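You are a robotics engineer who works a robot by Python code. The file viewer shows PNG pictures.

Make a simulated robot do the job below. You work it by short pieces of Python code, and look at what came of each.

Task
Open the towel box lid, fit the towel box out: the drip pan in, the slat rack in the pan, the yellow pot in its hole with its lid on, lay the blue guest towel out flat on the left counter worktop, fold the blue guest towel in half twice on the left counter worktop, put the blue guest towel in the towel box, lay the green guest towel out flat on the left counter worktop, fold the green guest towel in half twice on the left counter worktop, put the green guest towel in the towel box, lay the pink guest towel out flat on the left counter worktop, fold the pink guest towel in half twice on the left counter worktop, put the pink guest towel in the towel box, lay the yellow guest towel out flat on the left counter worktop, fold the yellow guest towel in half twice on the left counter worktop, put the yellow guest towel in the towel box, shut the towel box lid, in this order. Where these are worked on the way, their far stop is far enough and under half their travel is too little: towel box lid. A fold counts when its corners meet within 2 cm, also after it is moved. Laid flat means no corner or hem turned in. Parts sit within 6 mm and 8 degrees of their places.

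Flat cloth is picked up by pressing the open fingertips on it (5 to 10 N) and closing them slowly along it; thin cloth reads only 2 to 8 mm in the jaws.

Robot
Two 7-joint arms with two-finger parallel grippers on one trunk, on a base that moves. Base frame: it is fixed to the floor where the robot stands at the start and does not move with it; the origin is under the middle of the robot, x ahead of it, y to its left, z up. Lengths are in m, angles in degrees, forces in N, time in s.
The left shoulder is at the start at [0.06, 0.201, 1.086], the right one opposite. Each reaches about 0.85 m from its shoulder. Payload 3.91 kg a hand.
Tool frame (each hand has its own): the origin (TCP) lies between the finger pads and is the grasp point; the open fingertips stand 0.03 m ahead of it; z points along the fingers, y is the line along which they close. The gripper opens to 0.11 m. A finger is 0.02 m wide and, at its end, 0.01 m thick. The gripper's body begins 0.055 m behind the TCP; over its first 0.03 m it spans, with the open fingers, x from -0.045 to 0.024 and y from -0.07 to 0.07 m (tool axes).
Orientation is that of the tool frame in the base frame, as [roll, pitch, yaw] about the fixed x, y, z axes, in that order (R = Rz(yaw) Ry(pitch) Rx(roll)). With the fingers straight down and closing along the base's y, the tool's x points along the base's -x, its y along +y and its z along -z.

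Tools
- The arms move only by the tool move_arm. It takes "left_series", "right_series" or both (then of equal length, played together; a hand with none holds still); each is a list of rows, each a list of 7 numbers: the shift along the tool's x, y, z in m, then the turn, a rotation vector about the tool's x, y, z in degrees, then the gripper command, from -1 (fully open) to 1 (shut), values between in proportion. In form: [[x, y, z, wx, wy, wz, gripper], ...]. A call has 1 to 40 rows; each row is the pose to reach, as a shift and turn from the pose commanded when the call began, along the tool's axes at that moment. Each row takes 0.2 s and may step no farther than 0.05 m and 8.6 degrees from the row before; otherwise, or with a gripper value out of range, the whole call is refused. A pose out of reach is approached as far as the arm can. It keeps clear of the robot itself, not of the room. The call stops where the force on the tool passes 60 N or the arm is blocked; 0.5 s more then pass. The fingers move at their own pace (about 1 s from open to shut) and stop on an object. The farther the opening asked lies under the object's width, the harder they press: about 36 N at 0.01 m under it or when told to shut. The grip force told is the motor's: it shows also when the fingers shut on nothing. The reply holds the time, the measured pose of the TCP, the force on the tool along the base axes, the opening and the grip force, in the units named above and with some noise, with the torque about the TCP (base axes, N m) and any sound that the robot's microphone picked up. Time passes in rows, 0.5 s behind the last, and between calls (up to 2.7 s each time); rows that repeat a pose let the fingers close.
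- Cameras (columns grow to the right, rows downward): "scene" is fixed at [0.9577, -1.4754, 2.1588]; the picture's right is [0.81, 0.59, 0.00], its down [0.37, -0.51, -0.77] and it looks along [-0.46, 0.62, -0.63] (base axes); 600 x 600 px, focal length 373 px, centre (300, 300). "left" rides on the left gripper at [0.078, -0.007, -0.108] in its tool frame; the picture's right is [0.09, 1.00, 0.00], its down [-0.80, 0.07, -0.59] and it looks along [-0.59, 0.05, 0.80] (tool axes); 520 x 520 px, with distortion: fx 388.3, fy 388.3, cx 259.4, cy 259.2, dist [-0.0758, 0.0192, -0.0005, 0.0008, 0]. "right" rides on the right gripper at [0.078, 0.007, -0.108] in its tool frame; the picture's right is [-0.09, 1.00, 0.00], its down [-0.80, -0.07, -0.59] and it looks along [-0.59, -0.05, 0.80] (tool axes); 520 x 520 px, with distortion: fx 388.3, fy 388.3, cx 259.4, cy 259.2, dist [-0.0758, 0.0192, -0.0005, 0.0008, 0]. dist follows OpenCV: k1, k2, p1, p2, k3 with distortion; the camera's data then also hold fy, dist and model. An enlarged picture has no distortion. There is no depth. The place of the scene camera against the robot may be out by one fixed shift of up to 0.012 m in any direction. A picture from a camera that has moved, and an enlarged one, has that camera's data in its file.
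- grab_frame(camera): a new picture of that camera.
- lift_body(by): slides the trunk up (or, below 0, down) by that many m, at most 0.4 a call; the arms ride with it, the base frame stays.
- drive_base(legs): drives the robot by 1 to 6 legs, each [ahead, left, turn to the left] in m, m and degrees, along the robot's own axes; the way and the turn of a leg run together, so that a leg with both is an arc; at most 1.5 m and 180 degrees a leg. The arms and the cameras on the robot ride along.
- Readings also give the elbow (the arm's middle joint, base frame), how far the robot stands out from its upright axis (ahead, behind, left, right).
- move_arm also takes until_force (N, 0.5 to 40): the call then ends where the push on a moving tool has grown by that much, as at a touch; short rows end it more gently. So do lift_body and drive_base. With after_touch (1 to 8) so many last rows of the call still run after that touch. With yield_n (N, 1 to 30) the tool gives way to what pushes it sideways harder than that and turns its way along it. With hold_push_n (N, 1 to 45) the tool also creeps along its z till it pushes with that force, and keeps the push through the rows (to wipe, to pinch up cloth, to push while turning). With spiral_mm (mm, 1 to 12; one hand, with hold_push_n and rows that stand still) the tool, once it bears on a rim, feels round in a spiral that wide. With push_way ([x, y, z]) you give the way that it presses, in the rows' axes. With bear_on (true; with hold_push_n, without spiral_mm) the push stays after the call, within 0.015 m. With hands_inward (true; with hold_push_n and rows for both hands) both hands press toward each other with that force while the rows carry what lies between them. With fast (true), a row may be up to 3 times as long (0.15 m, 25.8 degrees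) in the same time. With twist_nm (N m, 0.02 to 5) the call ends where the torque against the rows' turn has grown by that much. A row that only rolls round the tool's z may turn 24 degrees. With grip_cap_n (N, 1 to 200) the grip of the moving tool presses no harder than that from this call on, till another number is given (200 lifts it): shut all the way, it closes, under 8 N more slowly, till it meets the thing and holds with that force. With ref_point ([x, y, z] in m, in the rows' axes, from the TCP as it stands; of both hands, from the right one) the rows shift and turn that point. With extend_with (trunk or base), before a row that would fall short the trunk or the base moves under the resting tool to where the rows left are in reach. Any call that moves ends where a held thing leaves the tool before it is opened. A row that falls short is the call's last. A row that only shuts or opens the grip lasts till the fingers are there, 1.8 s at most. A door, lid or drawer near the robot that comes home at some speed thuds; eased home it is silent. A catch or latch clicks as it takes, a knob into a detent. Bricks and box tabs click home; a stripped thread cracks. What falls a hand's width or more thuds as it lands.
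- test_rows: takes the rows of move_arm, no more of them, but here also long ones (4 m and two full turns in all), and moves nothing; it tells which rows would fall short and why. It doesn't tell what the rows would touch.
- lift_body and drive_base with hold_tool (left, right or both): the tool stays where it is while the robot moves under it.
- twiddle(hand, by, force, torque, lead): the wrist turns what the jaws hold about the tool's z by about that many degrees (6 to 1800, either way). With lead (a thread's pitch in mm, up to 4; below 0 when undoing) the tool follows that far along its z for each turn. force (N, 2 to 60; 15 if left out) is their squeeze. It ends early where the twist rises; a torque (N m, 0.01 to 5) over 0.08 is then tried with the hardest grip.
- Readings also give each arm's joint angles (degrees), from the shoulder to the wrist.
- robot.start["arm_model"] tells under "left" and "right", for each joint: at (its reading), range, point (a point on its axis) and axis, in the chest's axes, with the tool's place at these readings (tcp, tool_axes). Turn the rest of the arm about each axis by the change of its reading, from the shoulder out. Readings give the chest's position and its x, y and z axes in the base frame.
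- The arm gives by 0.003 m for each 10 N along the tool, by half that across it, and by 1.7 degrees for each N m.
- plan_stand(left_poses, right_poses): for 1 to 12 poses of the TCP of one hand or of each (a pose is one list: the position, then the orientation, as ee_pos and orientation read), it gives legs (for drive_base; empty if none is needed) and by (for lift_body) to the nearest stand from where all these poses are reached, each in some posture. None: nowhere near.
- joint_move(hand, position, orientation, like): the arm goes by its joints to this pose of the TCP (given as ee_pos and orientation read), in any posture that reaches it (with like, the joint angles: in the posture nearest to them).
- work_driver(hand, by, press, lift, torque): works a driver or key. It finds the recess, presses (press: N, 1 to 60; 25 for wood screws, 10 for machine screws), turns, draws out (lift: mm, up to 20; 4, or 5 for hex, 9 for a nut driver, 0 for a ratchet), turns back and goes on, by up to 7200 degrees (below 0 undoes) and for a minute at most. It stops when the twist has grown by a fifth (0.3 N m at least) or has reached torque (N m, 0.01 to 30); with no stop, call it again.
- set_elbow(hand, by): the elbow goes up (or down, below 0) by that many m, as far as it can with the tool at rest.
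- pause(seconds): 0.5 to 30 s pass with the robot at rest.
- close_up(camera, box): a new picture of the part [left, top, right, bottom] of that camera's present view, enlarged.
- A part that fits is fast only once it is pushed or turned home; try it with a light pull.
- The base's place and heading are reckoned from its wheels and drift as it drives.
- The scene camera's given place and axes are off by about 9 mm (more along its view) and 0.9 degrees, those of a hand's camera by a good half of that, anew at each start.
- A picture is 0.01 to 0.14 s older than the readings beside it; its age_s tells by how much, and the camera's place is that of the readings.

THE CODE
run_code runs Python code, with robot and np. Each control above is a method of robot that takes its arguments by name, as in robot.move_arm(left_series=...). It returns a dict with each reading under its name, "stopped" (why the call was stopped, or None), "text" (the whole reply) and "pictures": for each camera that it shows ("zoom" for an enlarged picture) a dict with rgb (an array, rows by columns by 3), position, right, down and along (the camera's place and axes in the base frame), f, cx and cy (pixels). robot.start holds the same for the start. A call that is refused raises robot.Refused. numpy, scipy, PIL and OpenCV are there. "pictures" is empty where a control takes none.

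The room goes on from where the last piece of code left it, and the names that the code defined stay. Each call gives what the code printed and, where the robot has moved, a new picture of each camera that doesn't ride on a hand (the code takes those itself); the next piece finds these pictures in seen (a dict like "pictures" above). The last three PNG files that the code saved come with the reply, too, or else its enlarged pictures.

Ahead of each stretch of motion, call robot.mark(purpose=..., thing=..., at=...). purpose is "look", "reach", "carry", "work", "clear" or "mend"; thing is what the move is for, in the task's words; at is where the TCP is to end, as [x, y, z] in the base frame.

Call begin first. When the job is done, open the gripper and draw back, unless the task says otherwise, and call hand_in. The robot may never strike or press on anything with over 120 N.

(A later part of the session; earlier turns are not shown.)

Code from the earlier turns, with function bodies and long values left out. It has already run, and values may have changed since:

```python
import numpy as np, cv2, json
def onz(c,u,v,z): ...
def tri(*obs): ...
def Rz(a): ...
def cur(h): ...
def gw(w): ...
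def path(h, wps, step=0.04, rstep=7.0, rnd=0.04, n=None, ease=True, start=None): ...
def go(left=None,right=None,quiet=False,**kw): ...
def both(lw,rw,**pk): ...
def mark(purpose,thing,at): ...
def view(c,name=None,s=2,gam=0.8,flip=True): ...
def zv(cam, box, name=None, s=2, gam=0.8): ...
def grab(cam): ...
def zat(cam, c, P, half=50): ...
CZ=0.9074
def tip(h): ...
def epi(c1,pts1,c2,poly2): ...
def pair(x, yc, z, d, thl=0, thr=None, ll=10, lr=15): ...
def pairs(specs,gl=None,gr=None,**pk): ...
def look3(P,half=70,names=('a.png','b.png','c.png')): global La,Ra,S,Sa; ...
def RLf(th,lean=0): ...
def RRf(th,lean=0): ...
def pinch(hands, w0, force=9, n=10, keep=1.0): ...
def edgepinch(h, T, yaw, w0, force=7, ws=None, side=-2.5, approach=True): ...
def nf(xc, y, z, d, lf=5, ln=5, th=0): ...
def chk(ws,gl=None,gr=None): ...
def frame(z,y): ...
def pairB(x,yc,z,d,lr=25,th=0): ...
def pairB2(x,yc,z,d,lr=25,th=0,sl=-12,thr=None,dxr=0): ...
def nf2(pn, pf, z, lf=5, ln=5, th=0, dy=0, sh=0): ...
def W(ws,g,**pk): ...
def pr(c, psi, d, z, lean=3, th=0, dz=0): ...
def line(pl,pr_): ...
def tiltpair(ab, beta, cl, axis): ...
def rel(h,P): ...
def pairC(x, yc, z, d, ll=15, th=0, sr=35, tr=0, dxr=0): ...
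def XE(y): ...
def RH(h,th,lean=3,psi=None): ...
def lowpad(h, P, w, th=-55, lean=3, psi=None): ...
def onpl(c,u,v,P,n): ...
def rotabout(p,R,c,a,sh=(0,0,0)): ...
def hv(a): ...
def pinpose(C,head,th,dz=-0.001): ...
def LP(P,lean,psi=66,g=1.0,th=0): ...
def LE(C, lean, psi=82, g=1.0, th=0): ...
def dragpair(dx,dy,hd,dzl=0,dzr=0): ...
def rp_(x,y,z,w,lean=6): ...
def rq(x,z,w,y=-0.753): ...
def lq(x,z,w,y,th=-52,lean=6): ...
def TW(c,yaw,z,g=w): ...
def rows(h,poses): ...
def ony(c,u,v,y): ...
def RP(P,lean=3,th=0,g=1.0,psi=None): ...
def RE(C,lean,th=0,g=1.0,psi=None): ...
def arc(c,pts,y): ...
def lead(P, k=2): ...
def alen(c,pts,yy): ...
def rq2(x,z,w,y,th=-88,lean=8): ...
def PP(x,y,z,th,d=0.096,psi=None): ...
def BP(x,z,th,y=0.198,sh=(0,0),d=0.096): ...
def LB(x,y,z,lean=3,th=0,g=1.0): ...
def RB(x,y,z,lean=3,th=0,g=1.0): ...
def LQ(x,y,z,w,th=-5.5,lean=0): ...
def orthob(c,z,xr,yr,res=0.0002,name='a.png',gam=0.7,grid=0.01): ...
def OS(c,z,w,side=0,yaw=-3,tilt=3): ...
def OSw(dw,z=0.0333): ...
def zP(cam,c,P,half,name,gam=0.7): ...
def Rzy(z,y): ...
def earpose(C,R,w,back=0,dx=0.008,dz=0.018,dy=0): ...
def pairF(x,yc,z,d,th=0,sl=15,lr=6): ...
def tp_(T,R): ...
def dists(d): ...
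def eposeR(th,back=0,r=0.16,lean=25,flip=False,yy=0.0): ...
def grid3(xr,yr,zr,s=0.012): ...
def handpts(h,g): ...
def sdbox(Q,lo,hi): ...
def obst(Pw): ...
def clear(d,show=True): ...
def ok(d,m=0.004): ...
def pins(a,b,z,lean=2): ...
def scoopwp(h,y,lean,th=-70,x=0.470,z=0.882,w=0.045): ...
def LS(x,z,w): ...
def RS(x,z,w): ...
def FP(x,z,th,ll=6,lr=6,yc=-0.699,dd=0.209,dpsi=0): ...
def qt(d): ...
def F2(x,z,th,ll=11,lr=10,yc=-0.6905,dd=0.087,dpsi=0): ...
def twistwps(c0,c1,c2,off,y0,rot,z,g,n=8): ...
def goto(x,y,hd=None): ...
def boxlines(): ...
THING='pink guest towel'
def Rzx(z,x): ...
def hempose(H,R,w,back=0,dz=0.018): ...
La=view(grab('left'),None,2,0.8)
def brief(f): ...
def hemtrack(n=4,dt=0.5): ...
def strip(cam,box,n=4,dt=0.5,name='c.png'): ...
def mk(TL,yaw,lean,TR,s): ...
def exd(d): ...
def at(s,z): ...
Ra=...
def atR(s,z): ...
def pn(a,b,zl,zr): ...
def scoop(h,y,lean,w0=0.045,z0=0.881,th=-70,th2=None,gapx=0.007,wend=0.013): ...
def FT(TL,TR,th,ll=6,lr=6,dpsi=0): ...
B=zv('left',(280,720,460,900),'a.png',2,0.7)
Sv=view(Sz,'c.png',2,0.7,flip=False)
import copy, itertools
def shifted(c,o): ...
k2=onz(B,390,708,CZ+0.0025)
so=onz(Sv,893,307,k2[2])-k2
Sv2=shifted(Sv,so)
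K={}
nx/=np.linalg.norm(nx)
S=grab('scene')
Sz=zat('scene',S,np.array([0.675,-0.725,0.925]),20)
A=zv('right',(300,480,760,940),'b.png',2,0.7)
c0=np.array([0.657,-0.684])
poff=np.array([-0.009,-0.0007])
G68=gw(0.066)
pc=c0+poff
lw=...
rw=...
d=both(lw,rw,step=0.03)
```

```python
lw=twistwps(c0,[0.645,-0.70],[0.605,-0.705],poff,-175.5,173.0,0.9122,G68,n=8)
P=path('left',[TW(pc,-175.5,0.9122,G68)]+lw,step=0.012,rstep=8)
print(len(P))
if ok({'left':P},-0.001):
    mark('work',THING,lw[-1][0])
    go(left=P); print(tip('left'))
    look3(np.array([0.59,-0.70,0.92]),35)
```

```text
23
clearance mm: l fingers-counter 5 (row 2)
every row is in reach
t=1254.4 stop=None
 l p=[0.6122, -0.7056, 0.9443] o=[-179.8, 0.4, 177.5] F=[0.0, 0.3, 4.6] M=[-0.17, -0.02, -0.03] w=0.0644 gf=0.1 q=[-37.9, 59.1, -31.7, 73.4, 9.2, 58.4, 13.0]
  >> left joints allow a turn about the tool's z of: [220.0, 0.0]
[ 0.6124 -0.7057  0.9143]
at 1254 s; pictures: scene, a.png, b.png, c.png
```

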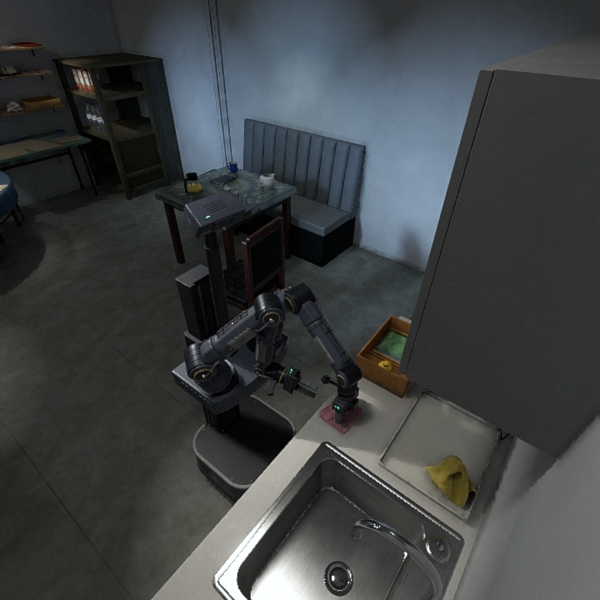

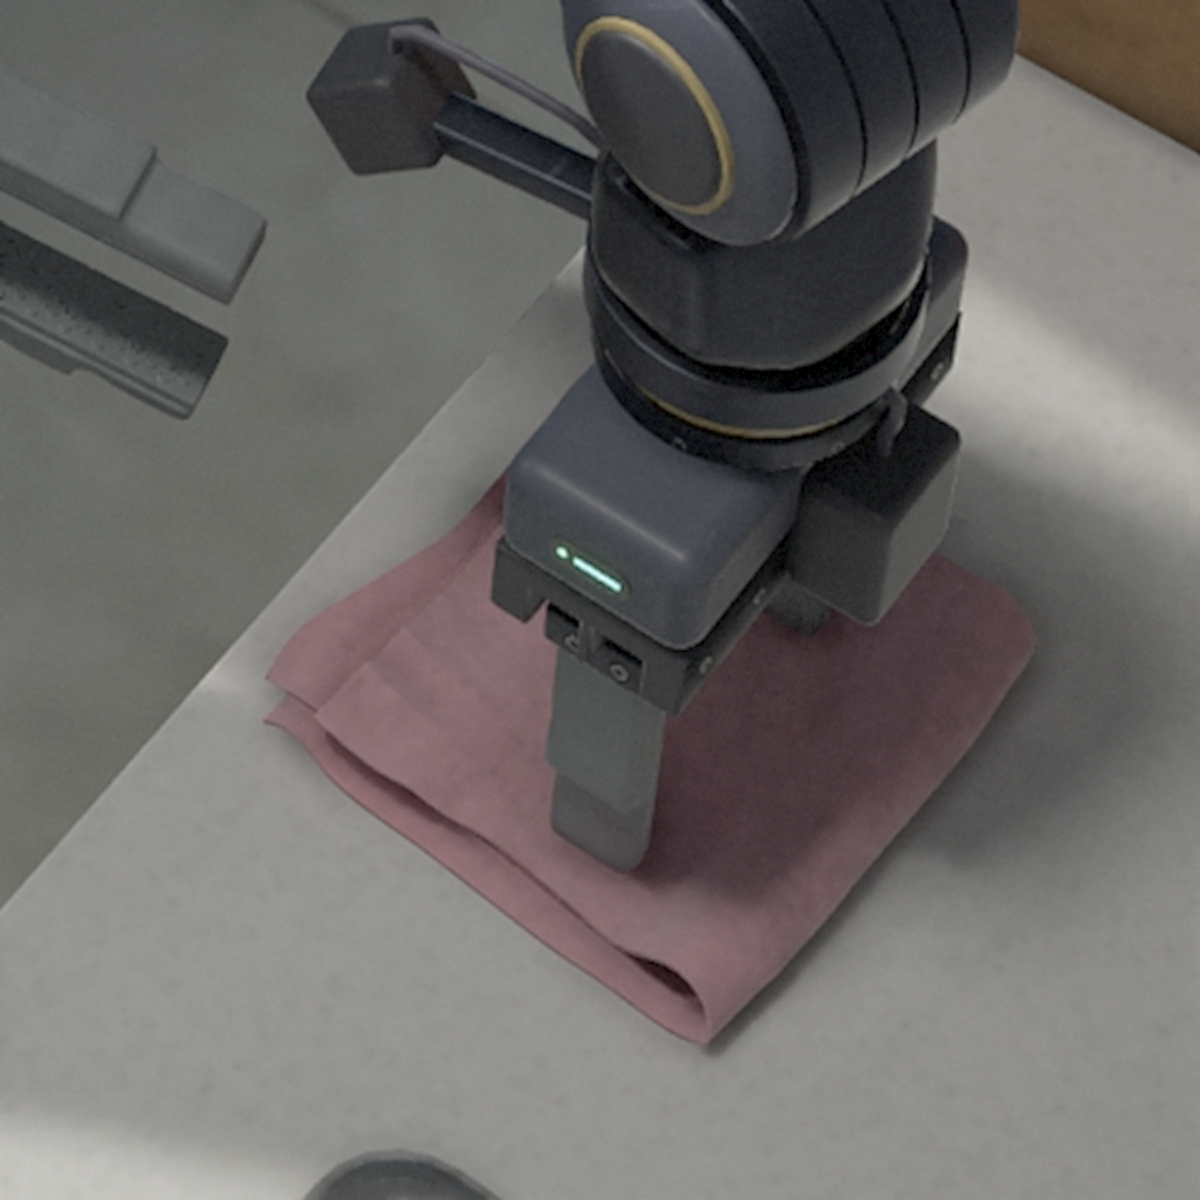

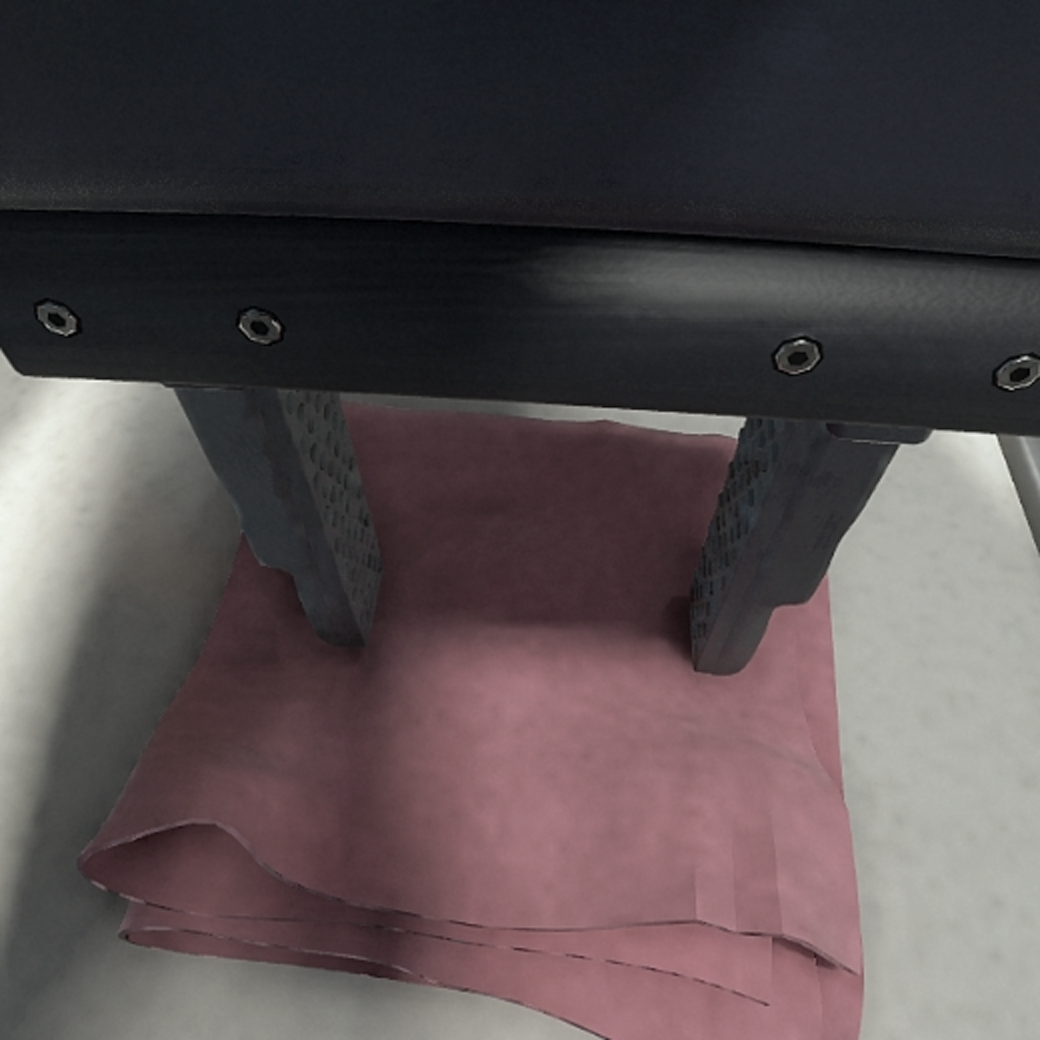

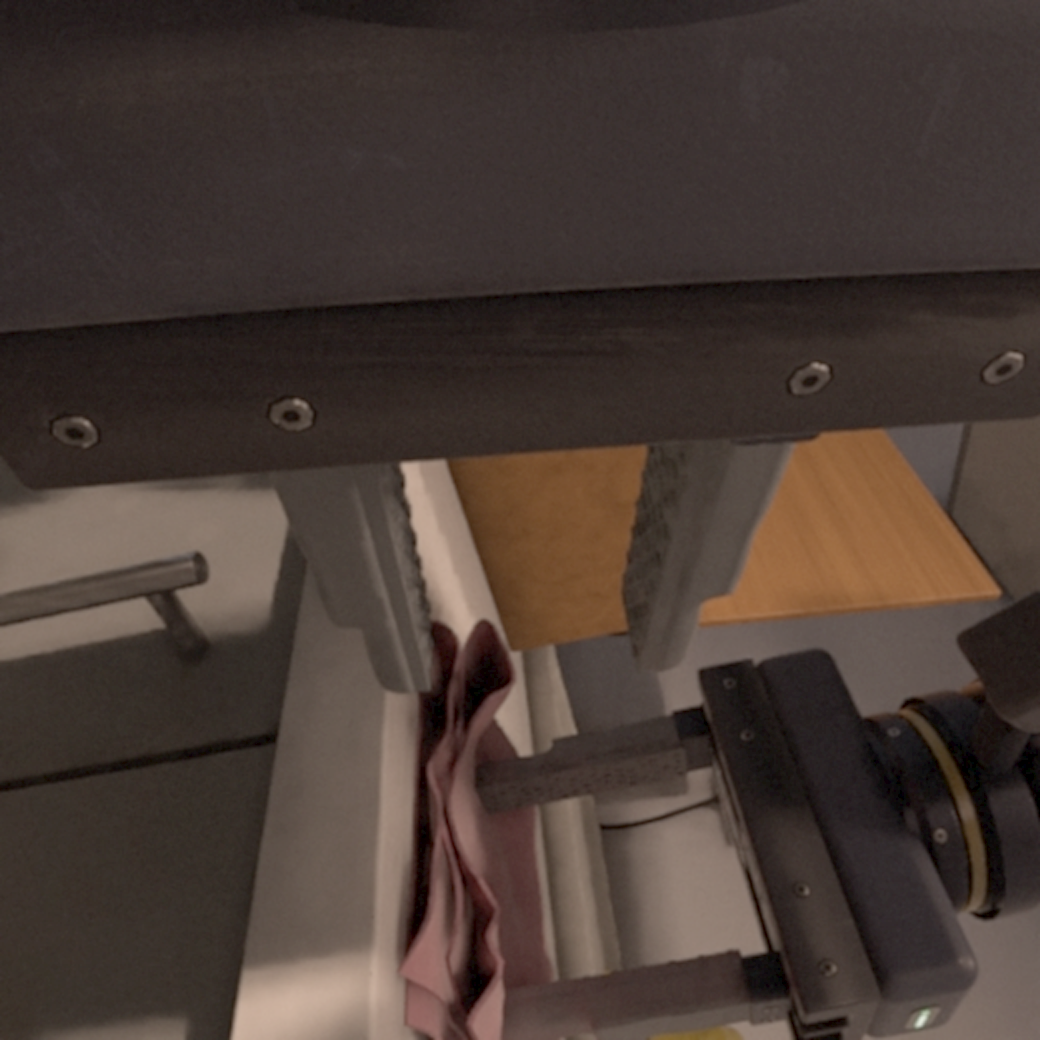

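```python
import inspect
look3(np.array([0.575,-0.705,0.92]),half=40)
print(cur('left'),cur('right'))
```

```text
(array([ 0.614 , -0.7054,  0.9422]), array([[-0.999 ,  0.0436,  0.    ],
       [ 0.0436,  0.999 ,  0.    ],
       [ 0.    ,  0.    , -1.    ]])) (array([ 0.4593, -0.7052,  0.9568]), array([[ 0.1662, -0.1735,  0.9707],
       [-0.9854,  0.0068,  0.1699],
       [-0.0361, -0.9848, -0.1699]]))
at 1254 s; pictures: a.png, b.png, c.png
```

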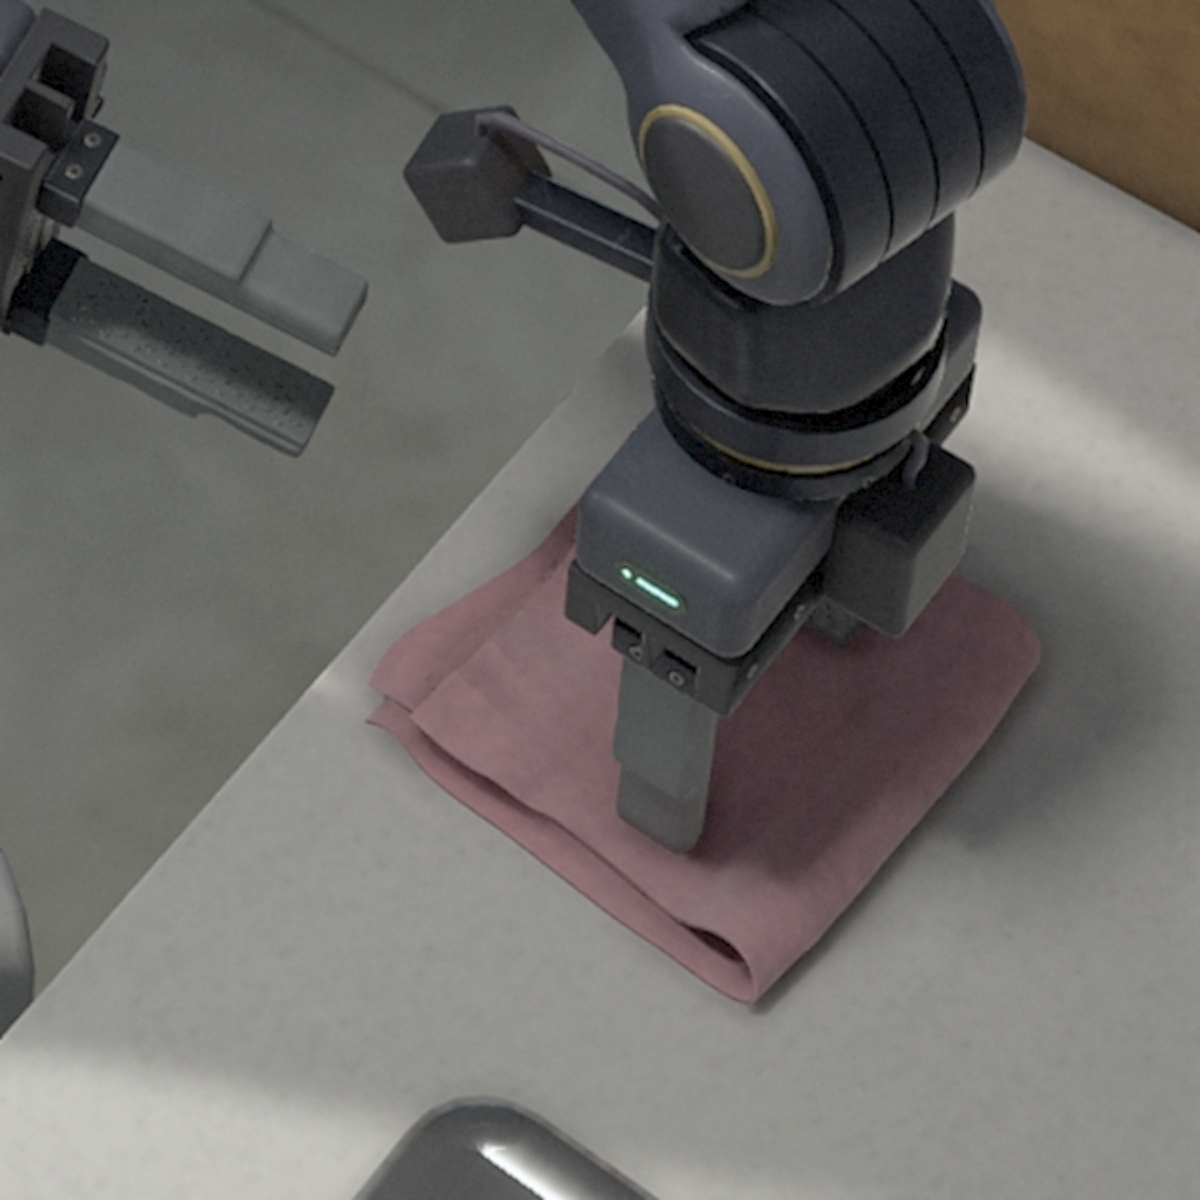

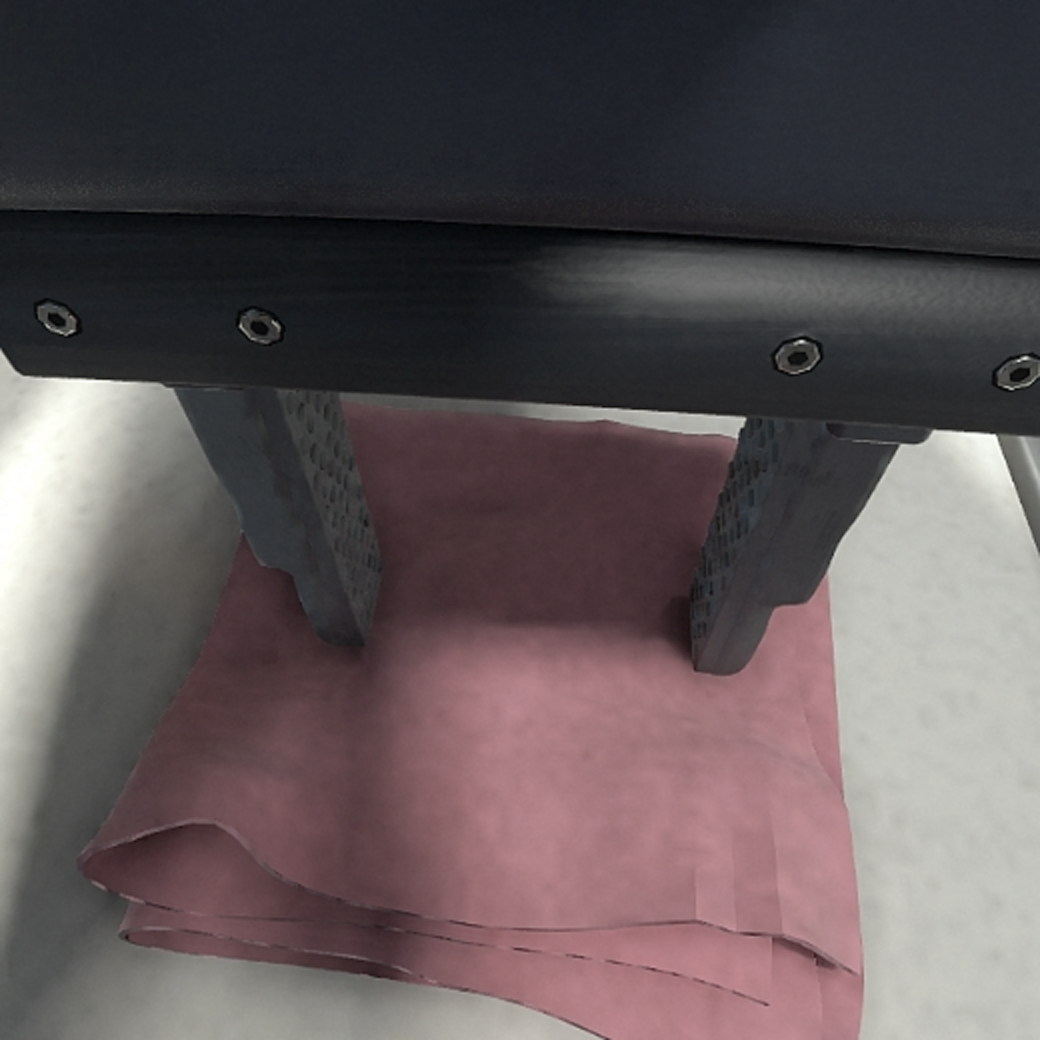

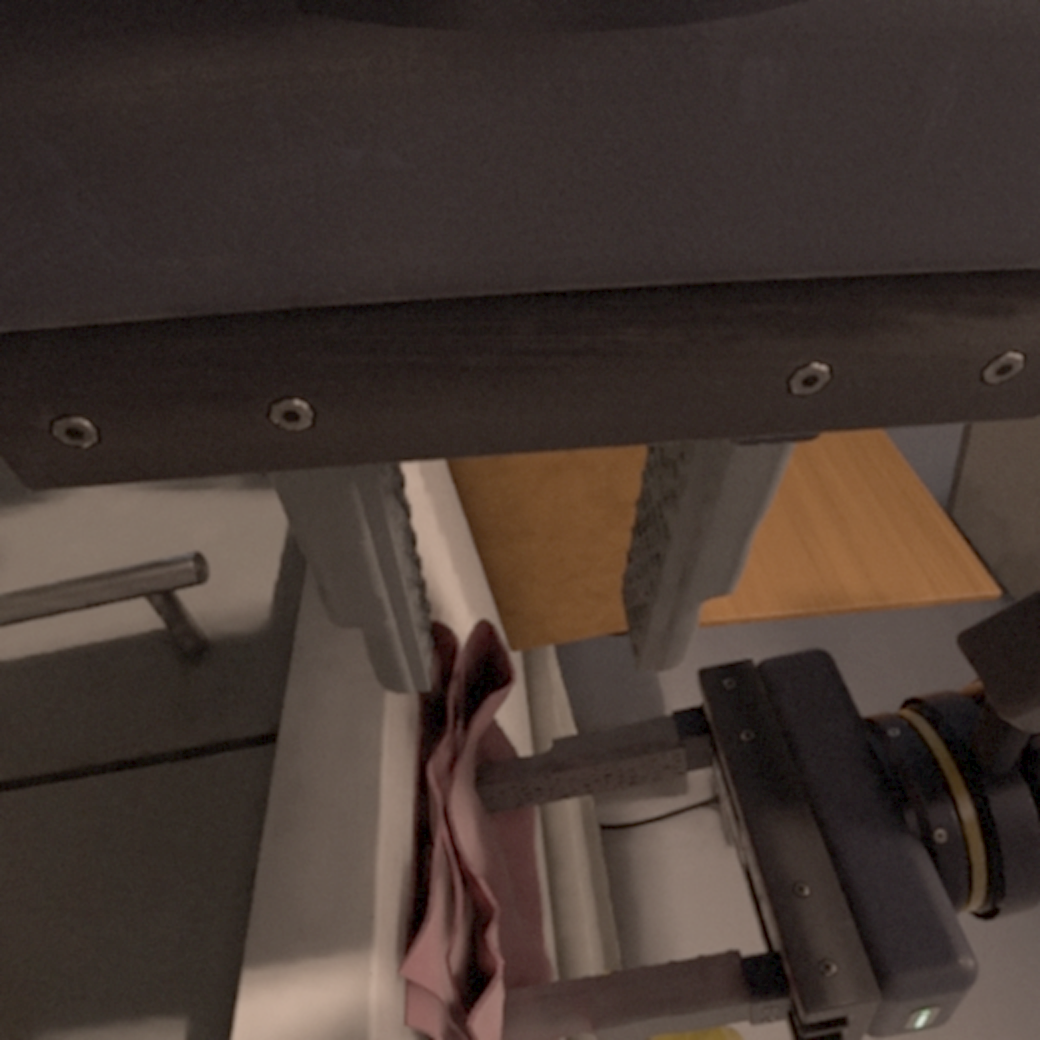

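```python
zS=zat('scene',S,np.array([0.553,-0.755,0.915]),18); view(zS,'a.png',2,0.8,flip=False)
zL=zv('left',[620,800,900,1040],'b.png',2,0.8)
zR=zv('right',[330,840,560,1040],'c.png',2,0.8)
print(zS.keys(), zL.keys())
print(zS['rgb'].shape,zL['rgb'].shape,zR['rgb'].shape)
```

```text
dict_keys(['position', 'right', 'down', 'along', 'f', 'cx', 'cy', 'age_s', 'rgb', 'cam', 'flip', 'nom']) dict_keys(['position', 'right', 'down', 'along', 'f', 'cx', 'cy', 'age_s', 'rgb', 'cam', 'flip', 'nom', 'fy'])
(600, 600, 3) (1040, 1040, 3) (1040, 1040, 3)
at 1254 s; pictures: a.png, b.png, c.png
```

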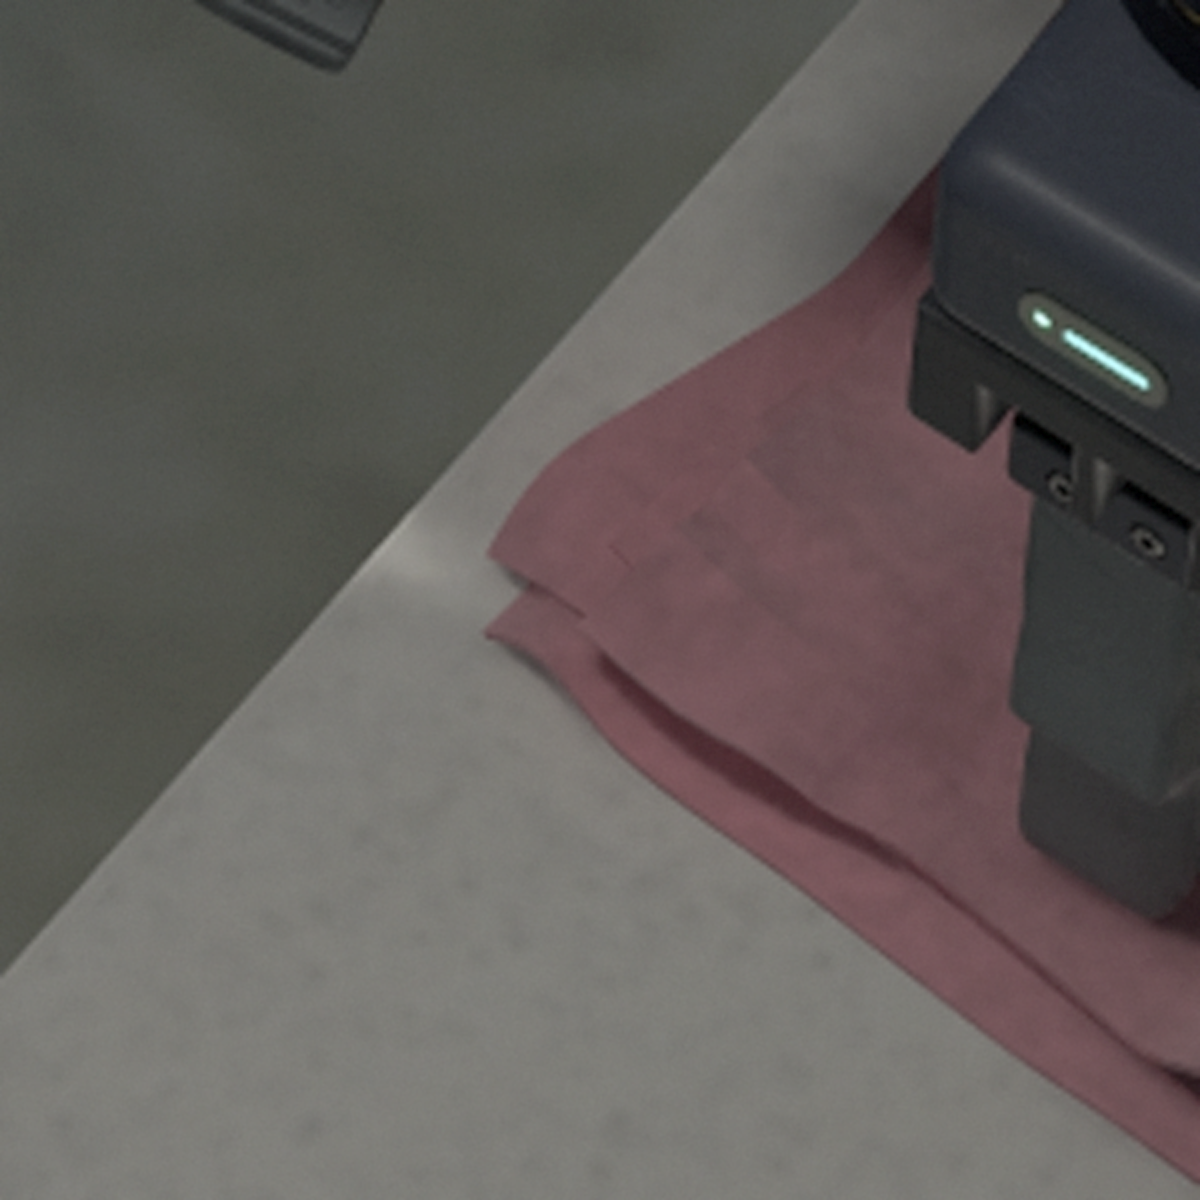

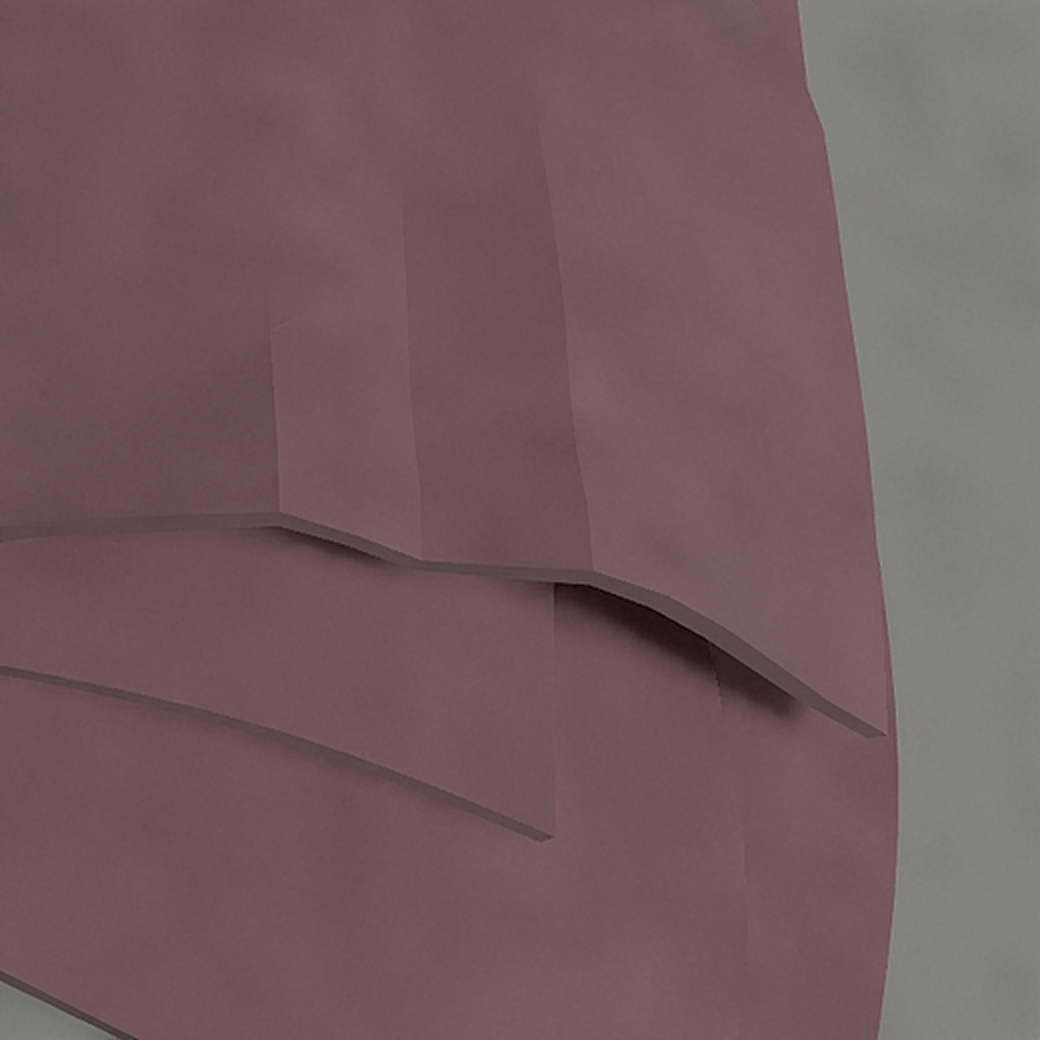

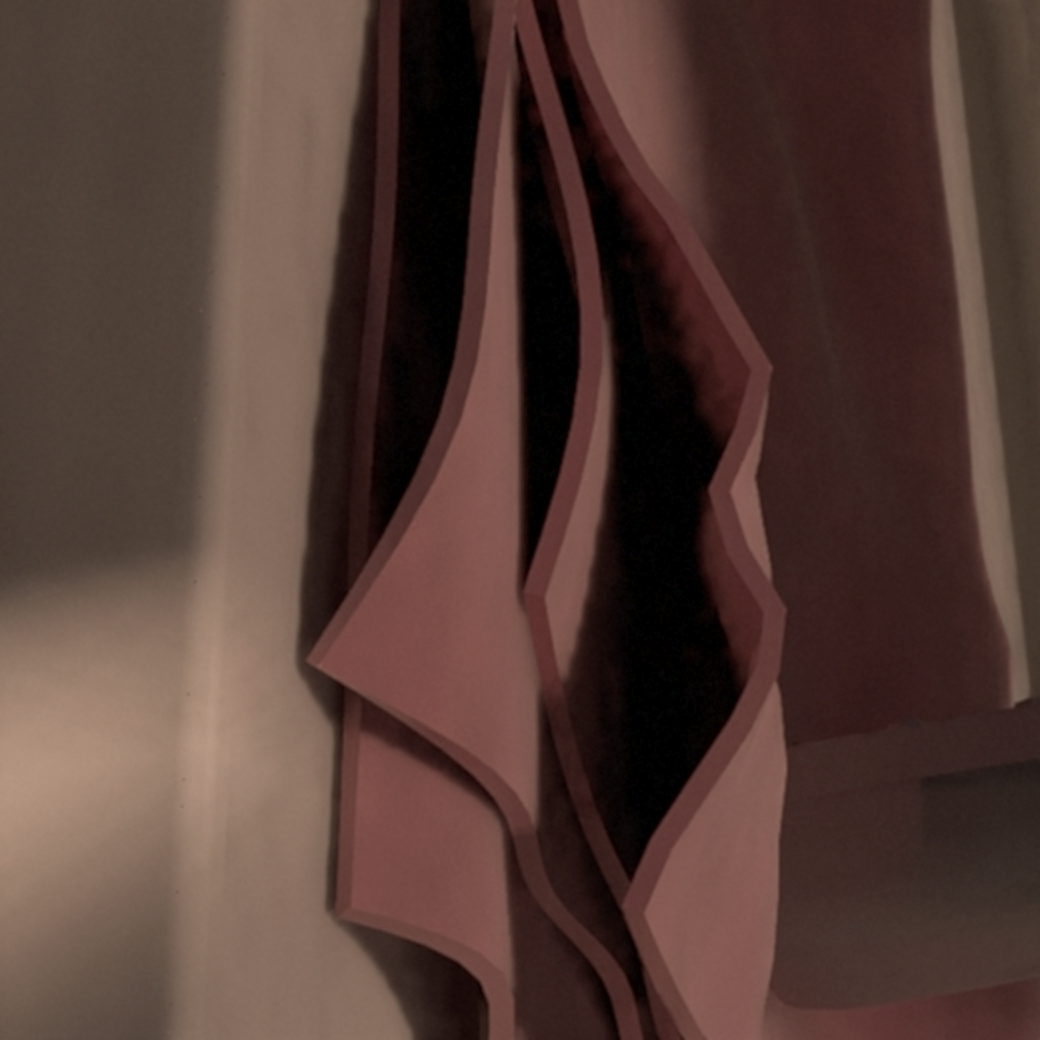

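```python
vS=view(zS,'a.png',2,0.8,flip=False)
print(so)
vSs=shifted(vS,so)
R_={'bot':(345,912),'2nd':(315,660),'3rd':(535,595),'top':(632,910)}
L_={'3rd':(550,838),'top':(880,735)}
S_={'bot':(487,635),'2nd':(488,553),'3rd':(610,545),'top':(580,620)}
P={}
for k in R_:
    obs=[(zR,*R_[k]),(vSs,*S_[k])]
    a=tri(*obs)
    print(k,'R+S',a)
    if k in L_: print(k,'R+L',tri((zR,*R_[k]),(zL,*L_[k])))
    P[k]=a[0] if isinstance(a,tuple) else a
import itertools
for a,b in itertools.combinations(P,2): print(a,b,np.round(1000*(P[a]-P[b]),1),round(1000*np.linalg.norm(P[a]-P[b]),1))
```

```text
[0.0076 0.0004 0.    ]
bot R+S (array([ 0.5348, -0.7594,  0.9091]), [0.0039, 0.0039])
2nd R+S (array([ 0.5286, -0.7504,  0.9095]), [0.0037, 0.0037])
3rd R+S (array([ 0.542 , -0.7451,  0.9167]), [0.0037, 0.0037])
3rd R+L (array([ 0.5433, -0.7428,  0.9188]), [0.0014, 0.0014])
top R+S (array([ 0.5463, -0.7581,  0.9203]), [0.0034, 0.0034])
top R+L (array([ 0.5473, -0.7561,  0.9223]), [0.0013, 0.0013])
bot 2nd [ 6.2 -9.  -0.4] 10.9
bot 3rd [ -7.2 -14.3  -7.6] 17.8
bot top [-11.5  -1.3 -11.2] 16.1
2nd 3rd [-13.4  -5.4  -7.2] 16.2
2nd top [-17.6   7.7 -10.8] 22.1
3rd top [-4.2 13.  -3.6] 14.1
at 1254 s; pictures: a.png
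```

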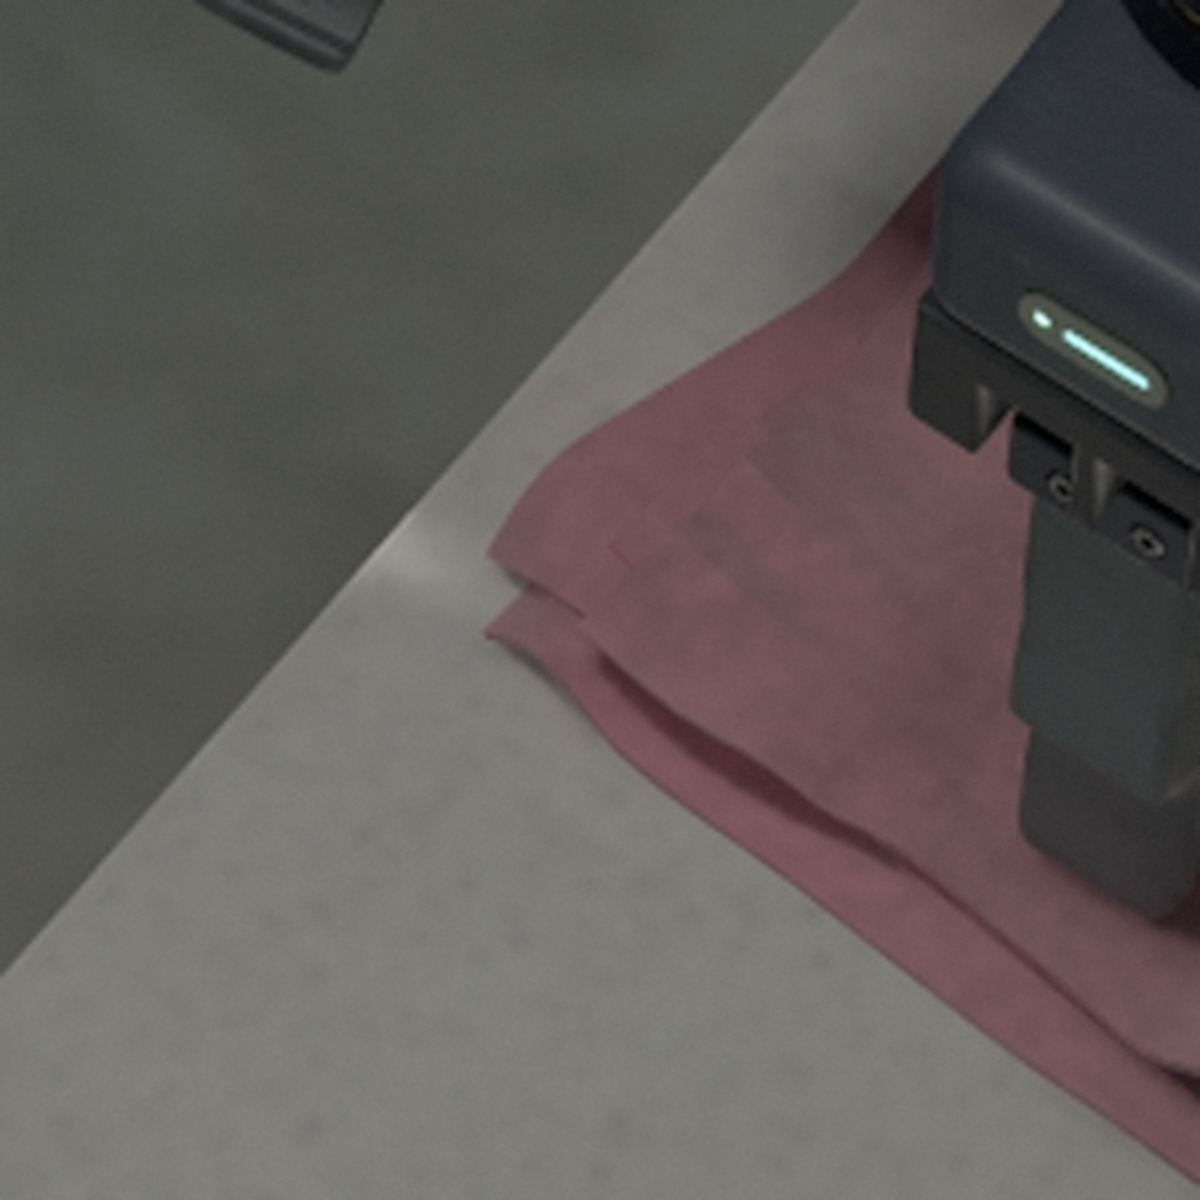

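```python
zL=zv('left',[40,700,420,1040],'b.png',2,0.7)
zR=zv('right',[370,590,600,860],'c.png',2,0.6)
```

```text
at 1254 s; pictures: b.png, c.png
```

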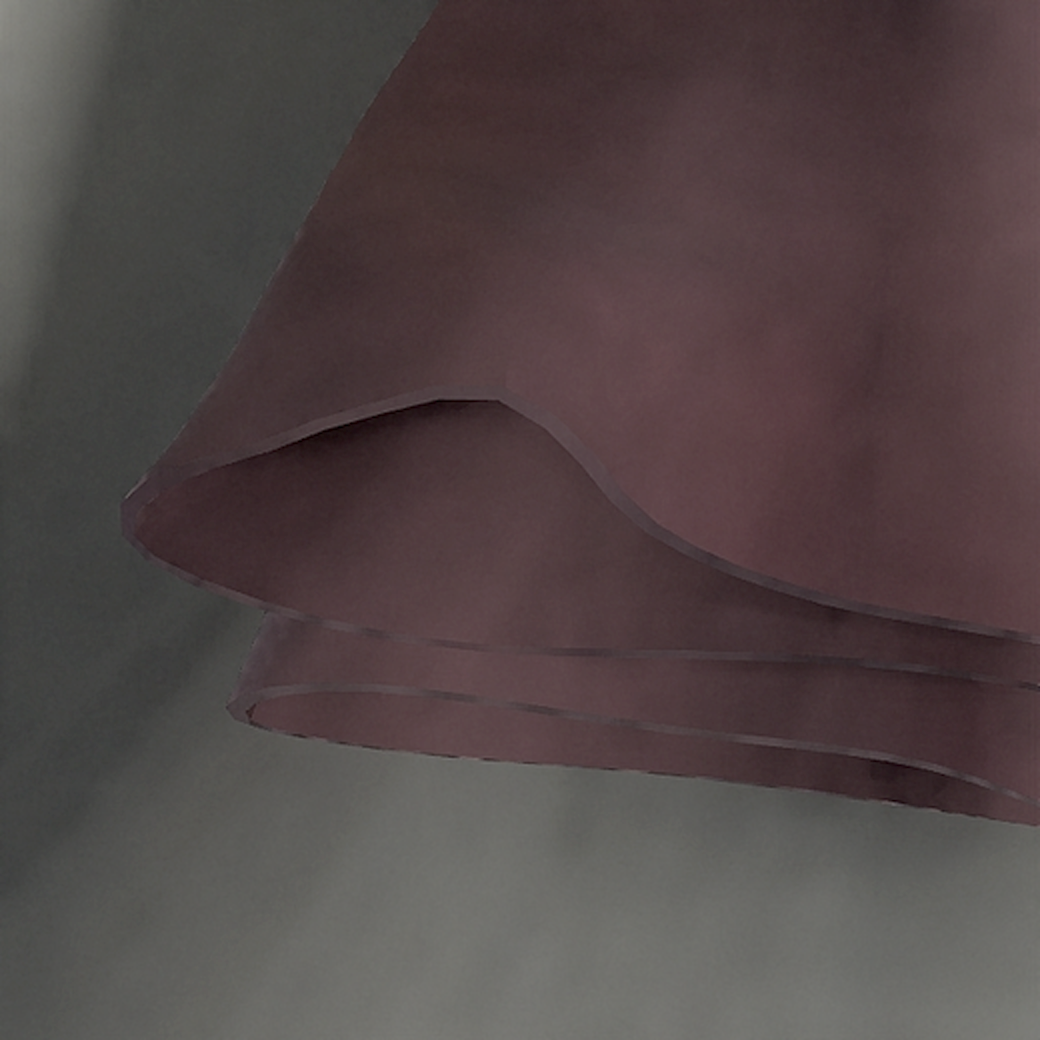

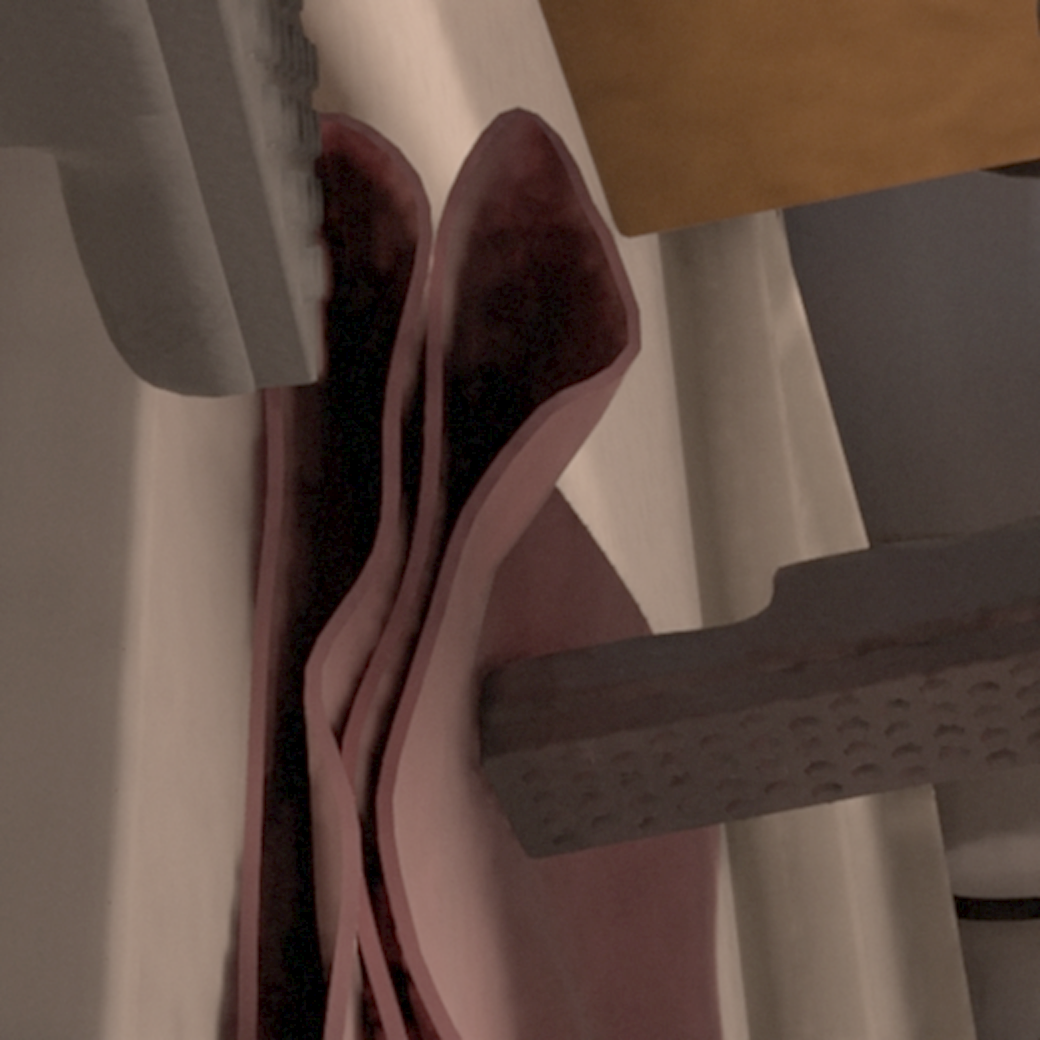

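```python
np.set_printoptions(precision=4,suppress=True)
print('upF',tri((zL,125,510),(zR,518,112)))
print('loF',tri((zL,232,708),(zR,330,116)))
L2=[(250,697),(300,690),(400,688),(500,703),(620,723),(750,740),(860,752),(930,767),(1030,802)]
R2=[(330,116),(370,130),(405,165),(425,215),(418,285),(397,370),(390,450),(388,525),(370,570),(335,620),(313,670),(318,710),(338,760),(352,820),(352,900),(335,1030)]
L3=[(140,545),(200,585),(280,612),(400,640),(520,652),(700,654),(850,662),(1030,685)]
R3=[(518,112),(490,125),(460,175),(443,230),(434,330),(432,450),(422,540),(402,610),(368,685),(348,750),(355,830),(368,930),(398,1035)]
L4=[(160,480),(230,460),(330,420),(440,396),(500,396),(560,432),(610,490),(660,535),(760,578),(860,607),(1030,635)]
R4=[(518,112),(550,130),(590,205),(622,270),(634,335),(615,370),(545,408),(500,465),(465,520),(435,610),(405,700),(385,790),(390,880),(420,970),(450,1035)]
for nm,a,b in (('2',L2,R2),('3',L3,R3),('4',L4,R4)):
    print('layer',nm)
    r=epi(zL,a,zR,b)
    if r is not None:
        for x in r: print(x)
```

```text
upF (array([ 0.5561, -0.6365,  0.9304]), [0.0017, 0.0017])
loF (array([ 0.5481, -0.6394,  0.9156]), [0.0016, 0.0016])
layer 2
(250, 697) [409. 175.] [ 0.5488 -0.6449  0.9224] [0.0, 0.0]
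(300, 690) [422. 206.] [ 0.5492 -0.648   0.9232] [0.0, 0.0]
(400, 688) [420. 263.] [ 0.5496 -0.6535  0.9228] [0.0, 0.0]
(500, 703) [409. 320.] [ 0.5492 -0.6592  0.9218] [0.0, 0.0]
(620, 723) [395. 392.] [ 0.5486 -0.6661  0.9205] [0.0, 0.0]
(750, 740) [389. 476.] [ 0.5482 -0.6738  0.9199] [0.0, 0.0]
(860, 752) [379. 548.] [ 0.5479 -0.6801  0.919 ] [0.0, 0.0]
(930, 767) [351. 598.] [ 0.5476 -0.684   0.9168] [0.0, 0.0]
(1030, 802) [314. 668.] [ 0.5463 -0.6899  0.9143] [0.0, 0.0]
[ 0.5488 -0.6449  0.9224]
[ 0.5492 -0.648   0.9232]
[ 0.5496 -0.6535  0.9228]
[ 0.5492 -0.6592  0.9218]
[ 0.5486 -0.6661  0.9205]
[ 0.5482 -0.6738  0.9199]
[ 0.5479 -0.6801  0.919 ]
[ 0.5476 -0.684   0.9168]
[ 0.5463 -0.6899  0.9143]
layer 3
(140, 545) [477. 147.] [ 0.5558 -0.6377  0.9269] [0.0, 0.0]
(200, 585) [462. 172.] [ 0.554  -0.6415  0.9258] [0.0, 0.0]
(280, 612) [449. 211.] [ 0.553  -0.6461  0.9247] [0.0, 0.0]
(400, 640) [439. 275.] [ 0.5519 -0.6532  0.9238] [0.0, 0.0]
(520, 652) [434. 342.] [ 0.5517 -0.6601  0.9231] [0.0001, 0.0001]
(700, 654) [431. 459.] [ 0.5522 -0.6705  0.9224] [0.0, 0.0]
(850, 662) [416. 562.] [ 0.5524 -0.6791  0.9208] [0.0, 0.0]
(1030, 685) [365. 696.] [ 0.5522 -0.6895  0.9165] [0.0, 0.0]
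[ 0.5558 -0.6377  0.9269]
[ 0.554  -0.6415  0.9258]
[ 0.553  -0.6461  0.9247]
[ 0.5519 -0.6532  0.9238]
[ 0.5517 -0.6601  0.9231]
[ 0.5522 -0.6705  0.9224]
[ 0.5524 -0.6791  0.9208]
[ 0.5522 -0.6895  0.9165]
layer 4
(160, 480) [578. 182.] [ 0.5577 -0.642   0.9352] [0.0, 0.0]
(230, 460) [599. 223.] [ 0.5586 -0.6462  0.9366] [0.0, 0.0]
(330, 420) [625. 286.] [ 0.5606 -0.6517  0.9379] [0.0, 0.0]
(440, 396) [625. 352.] [ 0.5623 -0.657   0.9371] [0.0, 0.0]
(500, 396) [586. 386.] [ 0.5634 -0.6589  0.9334] [0.0, 0.0]
(560, 432) [539. 416.] [ 0.5625 -0.6615  0.9293] [0.0, 0.0]
(610, 490) [523. 436.] [ 0.5597 -0.665   0.9285] [0.0, 0.0]
(660, 535) [506. 457.] [ 0.5576 -0.6681  0.9273] [0.0, 0.0]
(760, 578) [467. 516.] [ 0.5561 -0.6737  0.9242] [0.0, 0.0]
(860, 607) [445. 579.] [ 0.5551 -0.6795  0.9224] [0.0001, 0.0001]
(1030, 635) [404. 703.] [ 0.5546 -0.6894  0.9189] [0.0, 0.0]
[ 0.5577 -0.642   0.9352]
[ 0.5586 -0.6462  0.9366]
[ 0.5606 -0.6517  0.9379]
[ 0.5623 -0.657   0.9371]
[ 0.5634 -0.6589  0.9334]
[ 0.5625 -0.6615  0.9293]
[ 0.5597 -0.665   0.9285]
[ 0.5576 -0.6681  0.9273]
[ 0.5561 -0.6737  0.9242]
[ 0.5551 -0.6795  0.9224]
[ 0.5546 -0.6894  0.9189]
at 1254 s; pictures: none, as the robot has not moved
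```

```python
def wedge(E,w,th=-80,lean=10,roll=0):
    p,R,g=lowpad('right',np.array(E,float),w,th,lean)
    R2=R@Rz(roll)
    p2=np.array(E,float)-0.01*R2[:,0]-w/2*R2[:,1]-0.03*R2[:,2]
    return (p2,R2,g)
print(Rz(90))
w1=[wedge([0.50,-0.665,0.932],0.036,-80,10,15),wedge([0.535,-0.628,0.9265],0.034,-80,8,32),wedge([0.5655,-0.626,0.9222],0.034,-80,8,35)]
d=dict(right=path('right',w1,step=0.018,rstep=6))
print(len(d['right']))
print(ok(d))
for w in w1: print(w[0],w[1][:,0],w[1][:,2])
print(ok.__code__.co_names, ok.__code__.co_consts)
```

```text
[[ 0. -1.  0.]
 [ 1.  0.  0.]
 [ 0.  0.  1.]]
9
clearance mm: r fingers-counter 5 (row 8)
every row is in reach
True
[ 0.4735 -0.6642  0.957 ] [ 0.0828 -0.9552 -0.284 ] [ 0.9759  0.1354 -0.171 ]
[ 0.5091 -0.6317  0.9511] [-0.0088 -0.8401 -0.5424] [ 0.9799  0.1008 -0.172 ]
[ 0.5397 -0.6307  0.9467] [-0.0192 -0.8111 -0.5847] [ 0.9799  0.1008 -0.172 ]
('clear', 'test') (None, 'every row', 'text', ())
at 1254 s; pictures: scene
```

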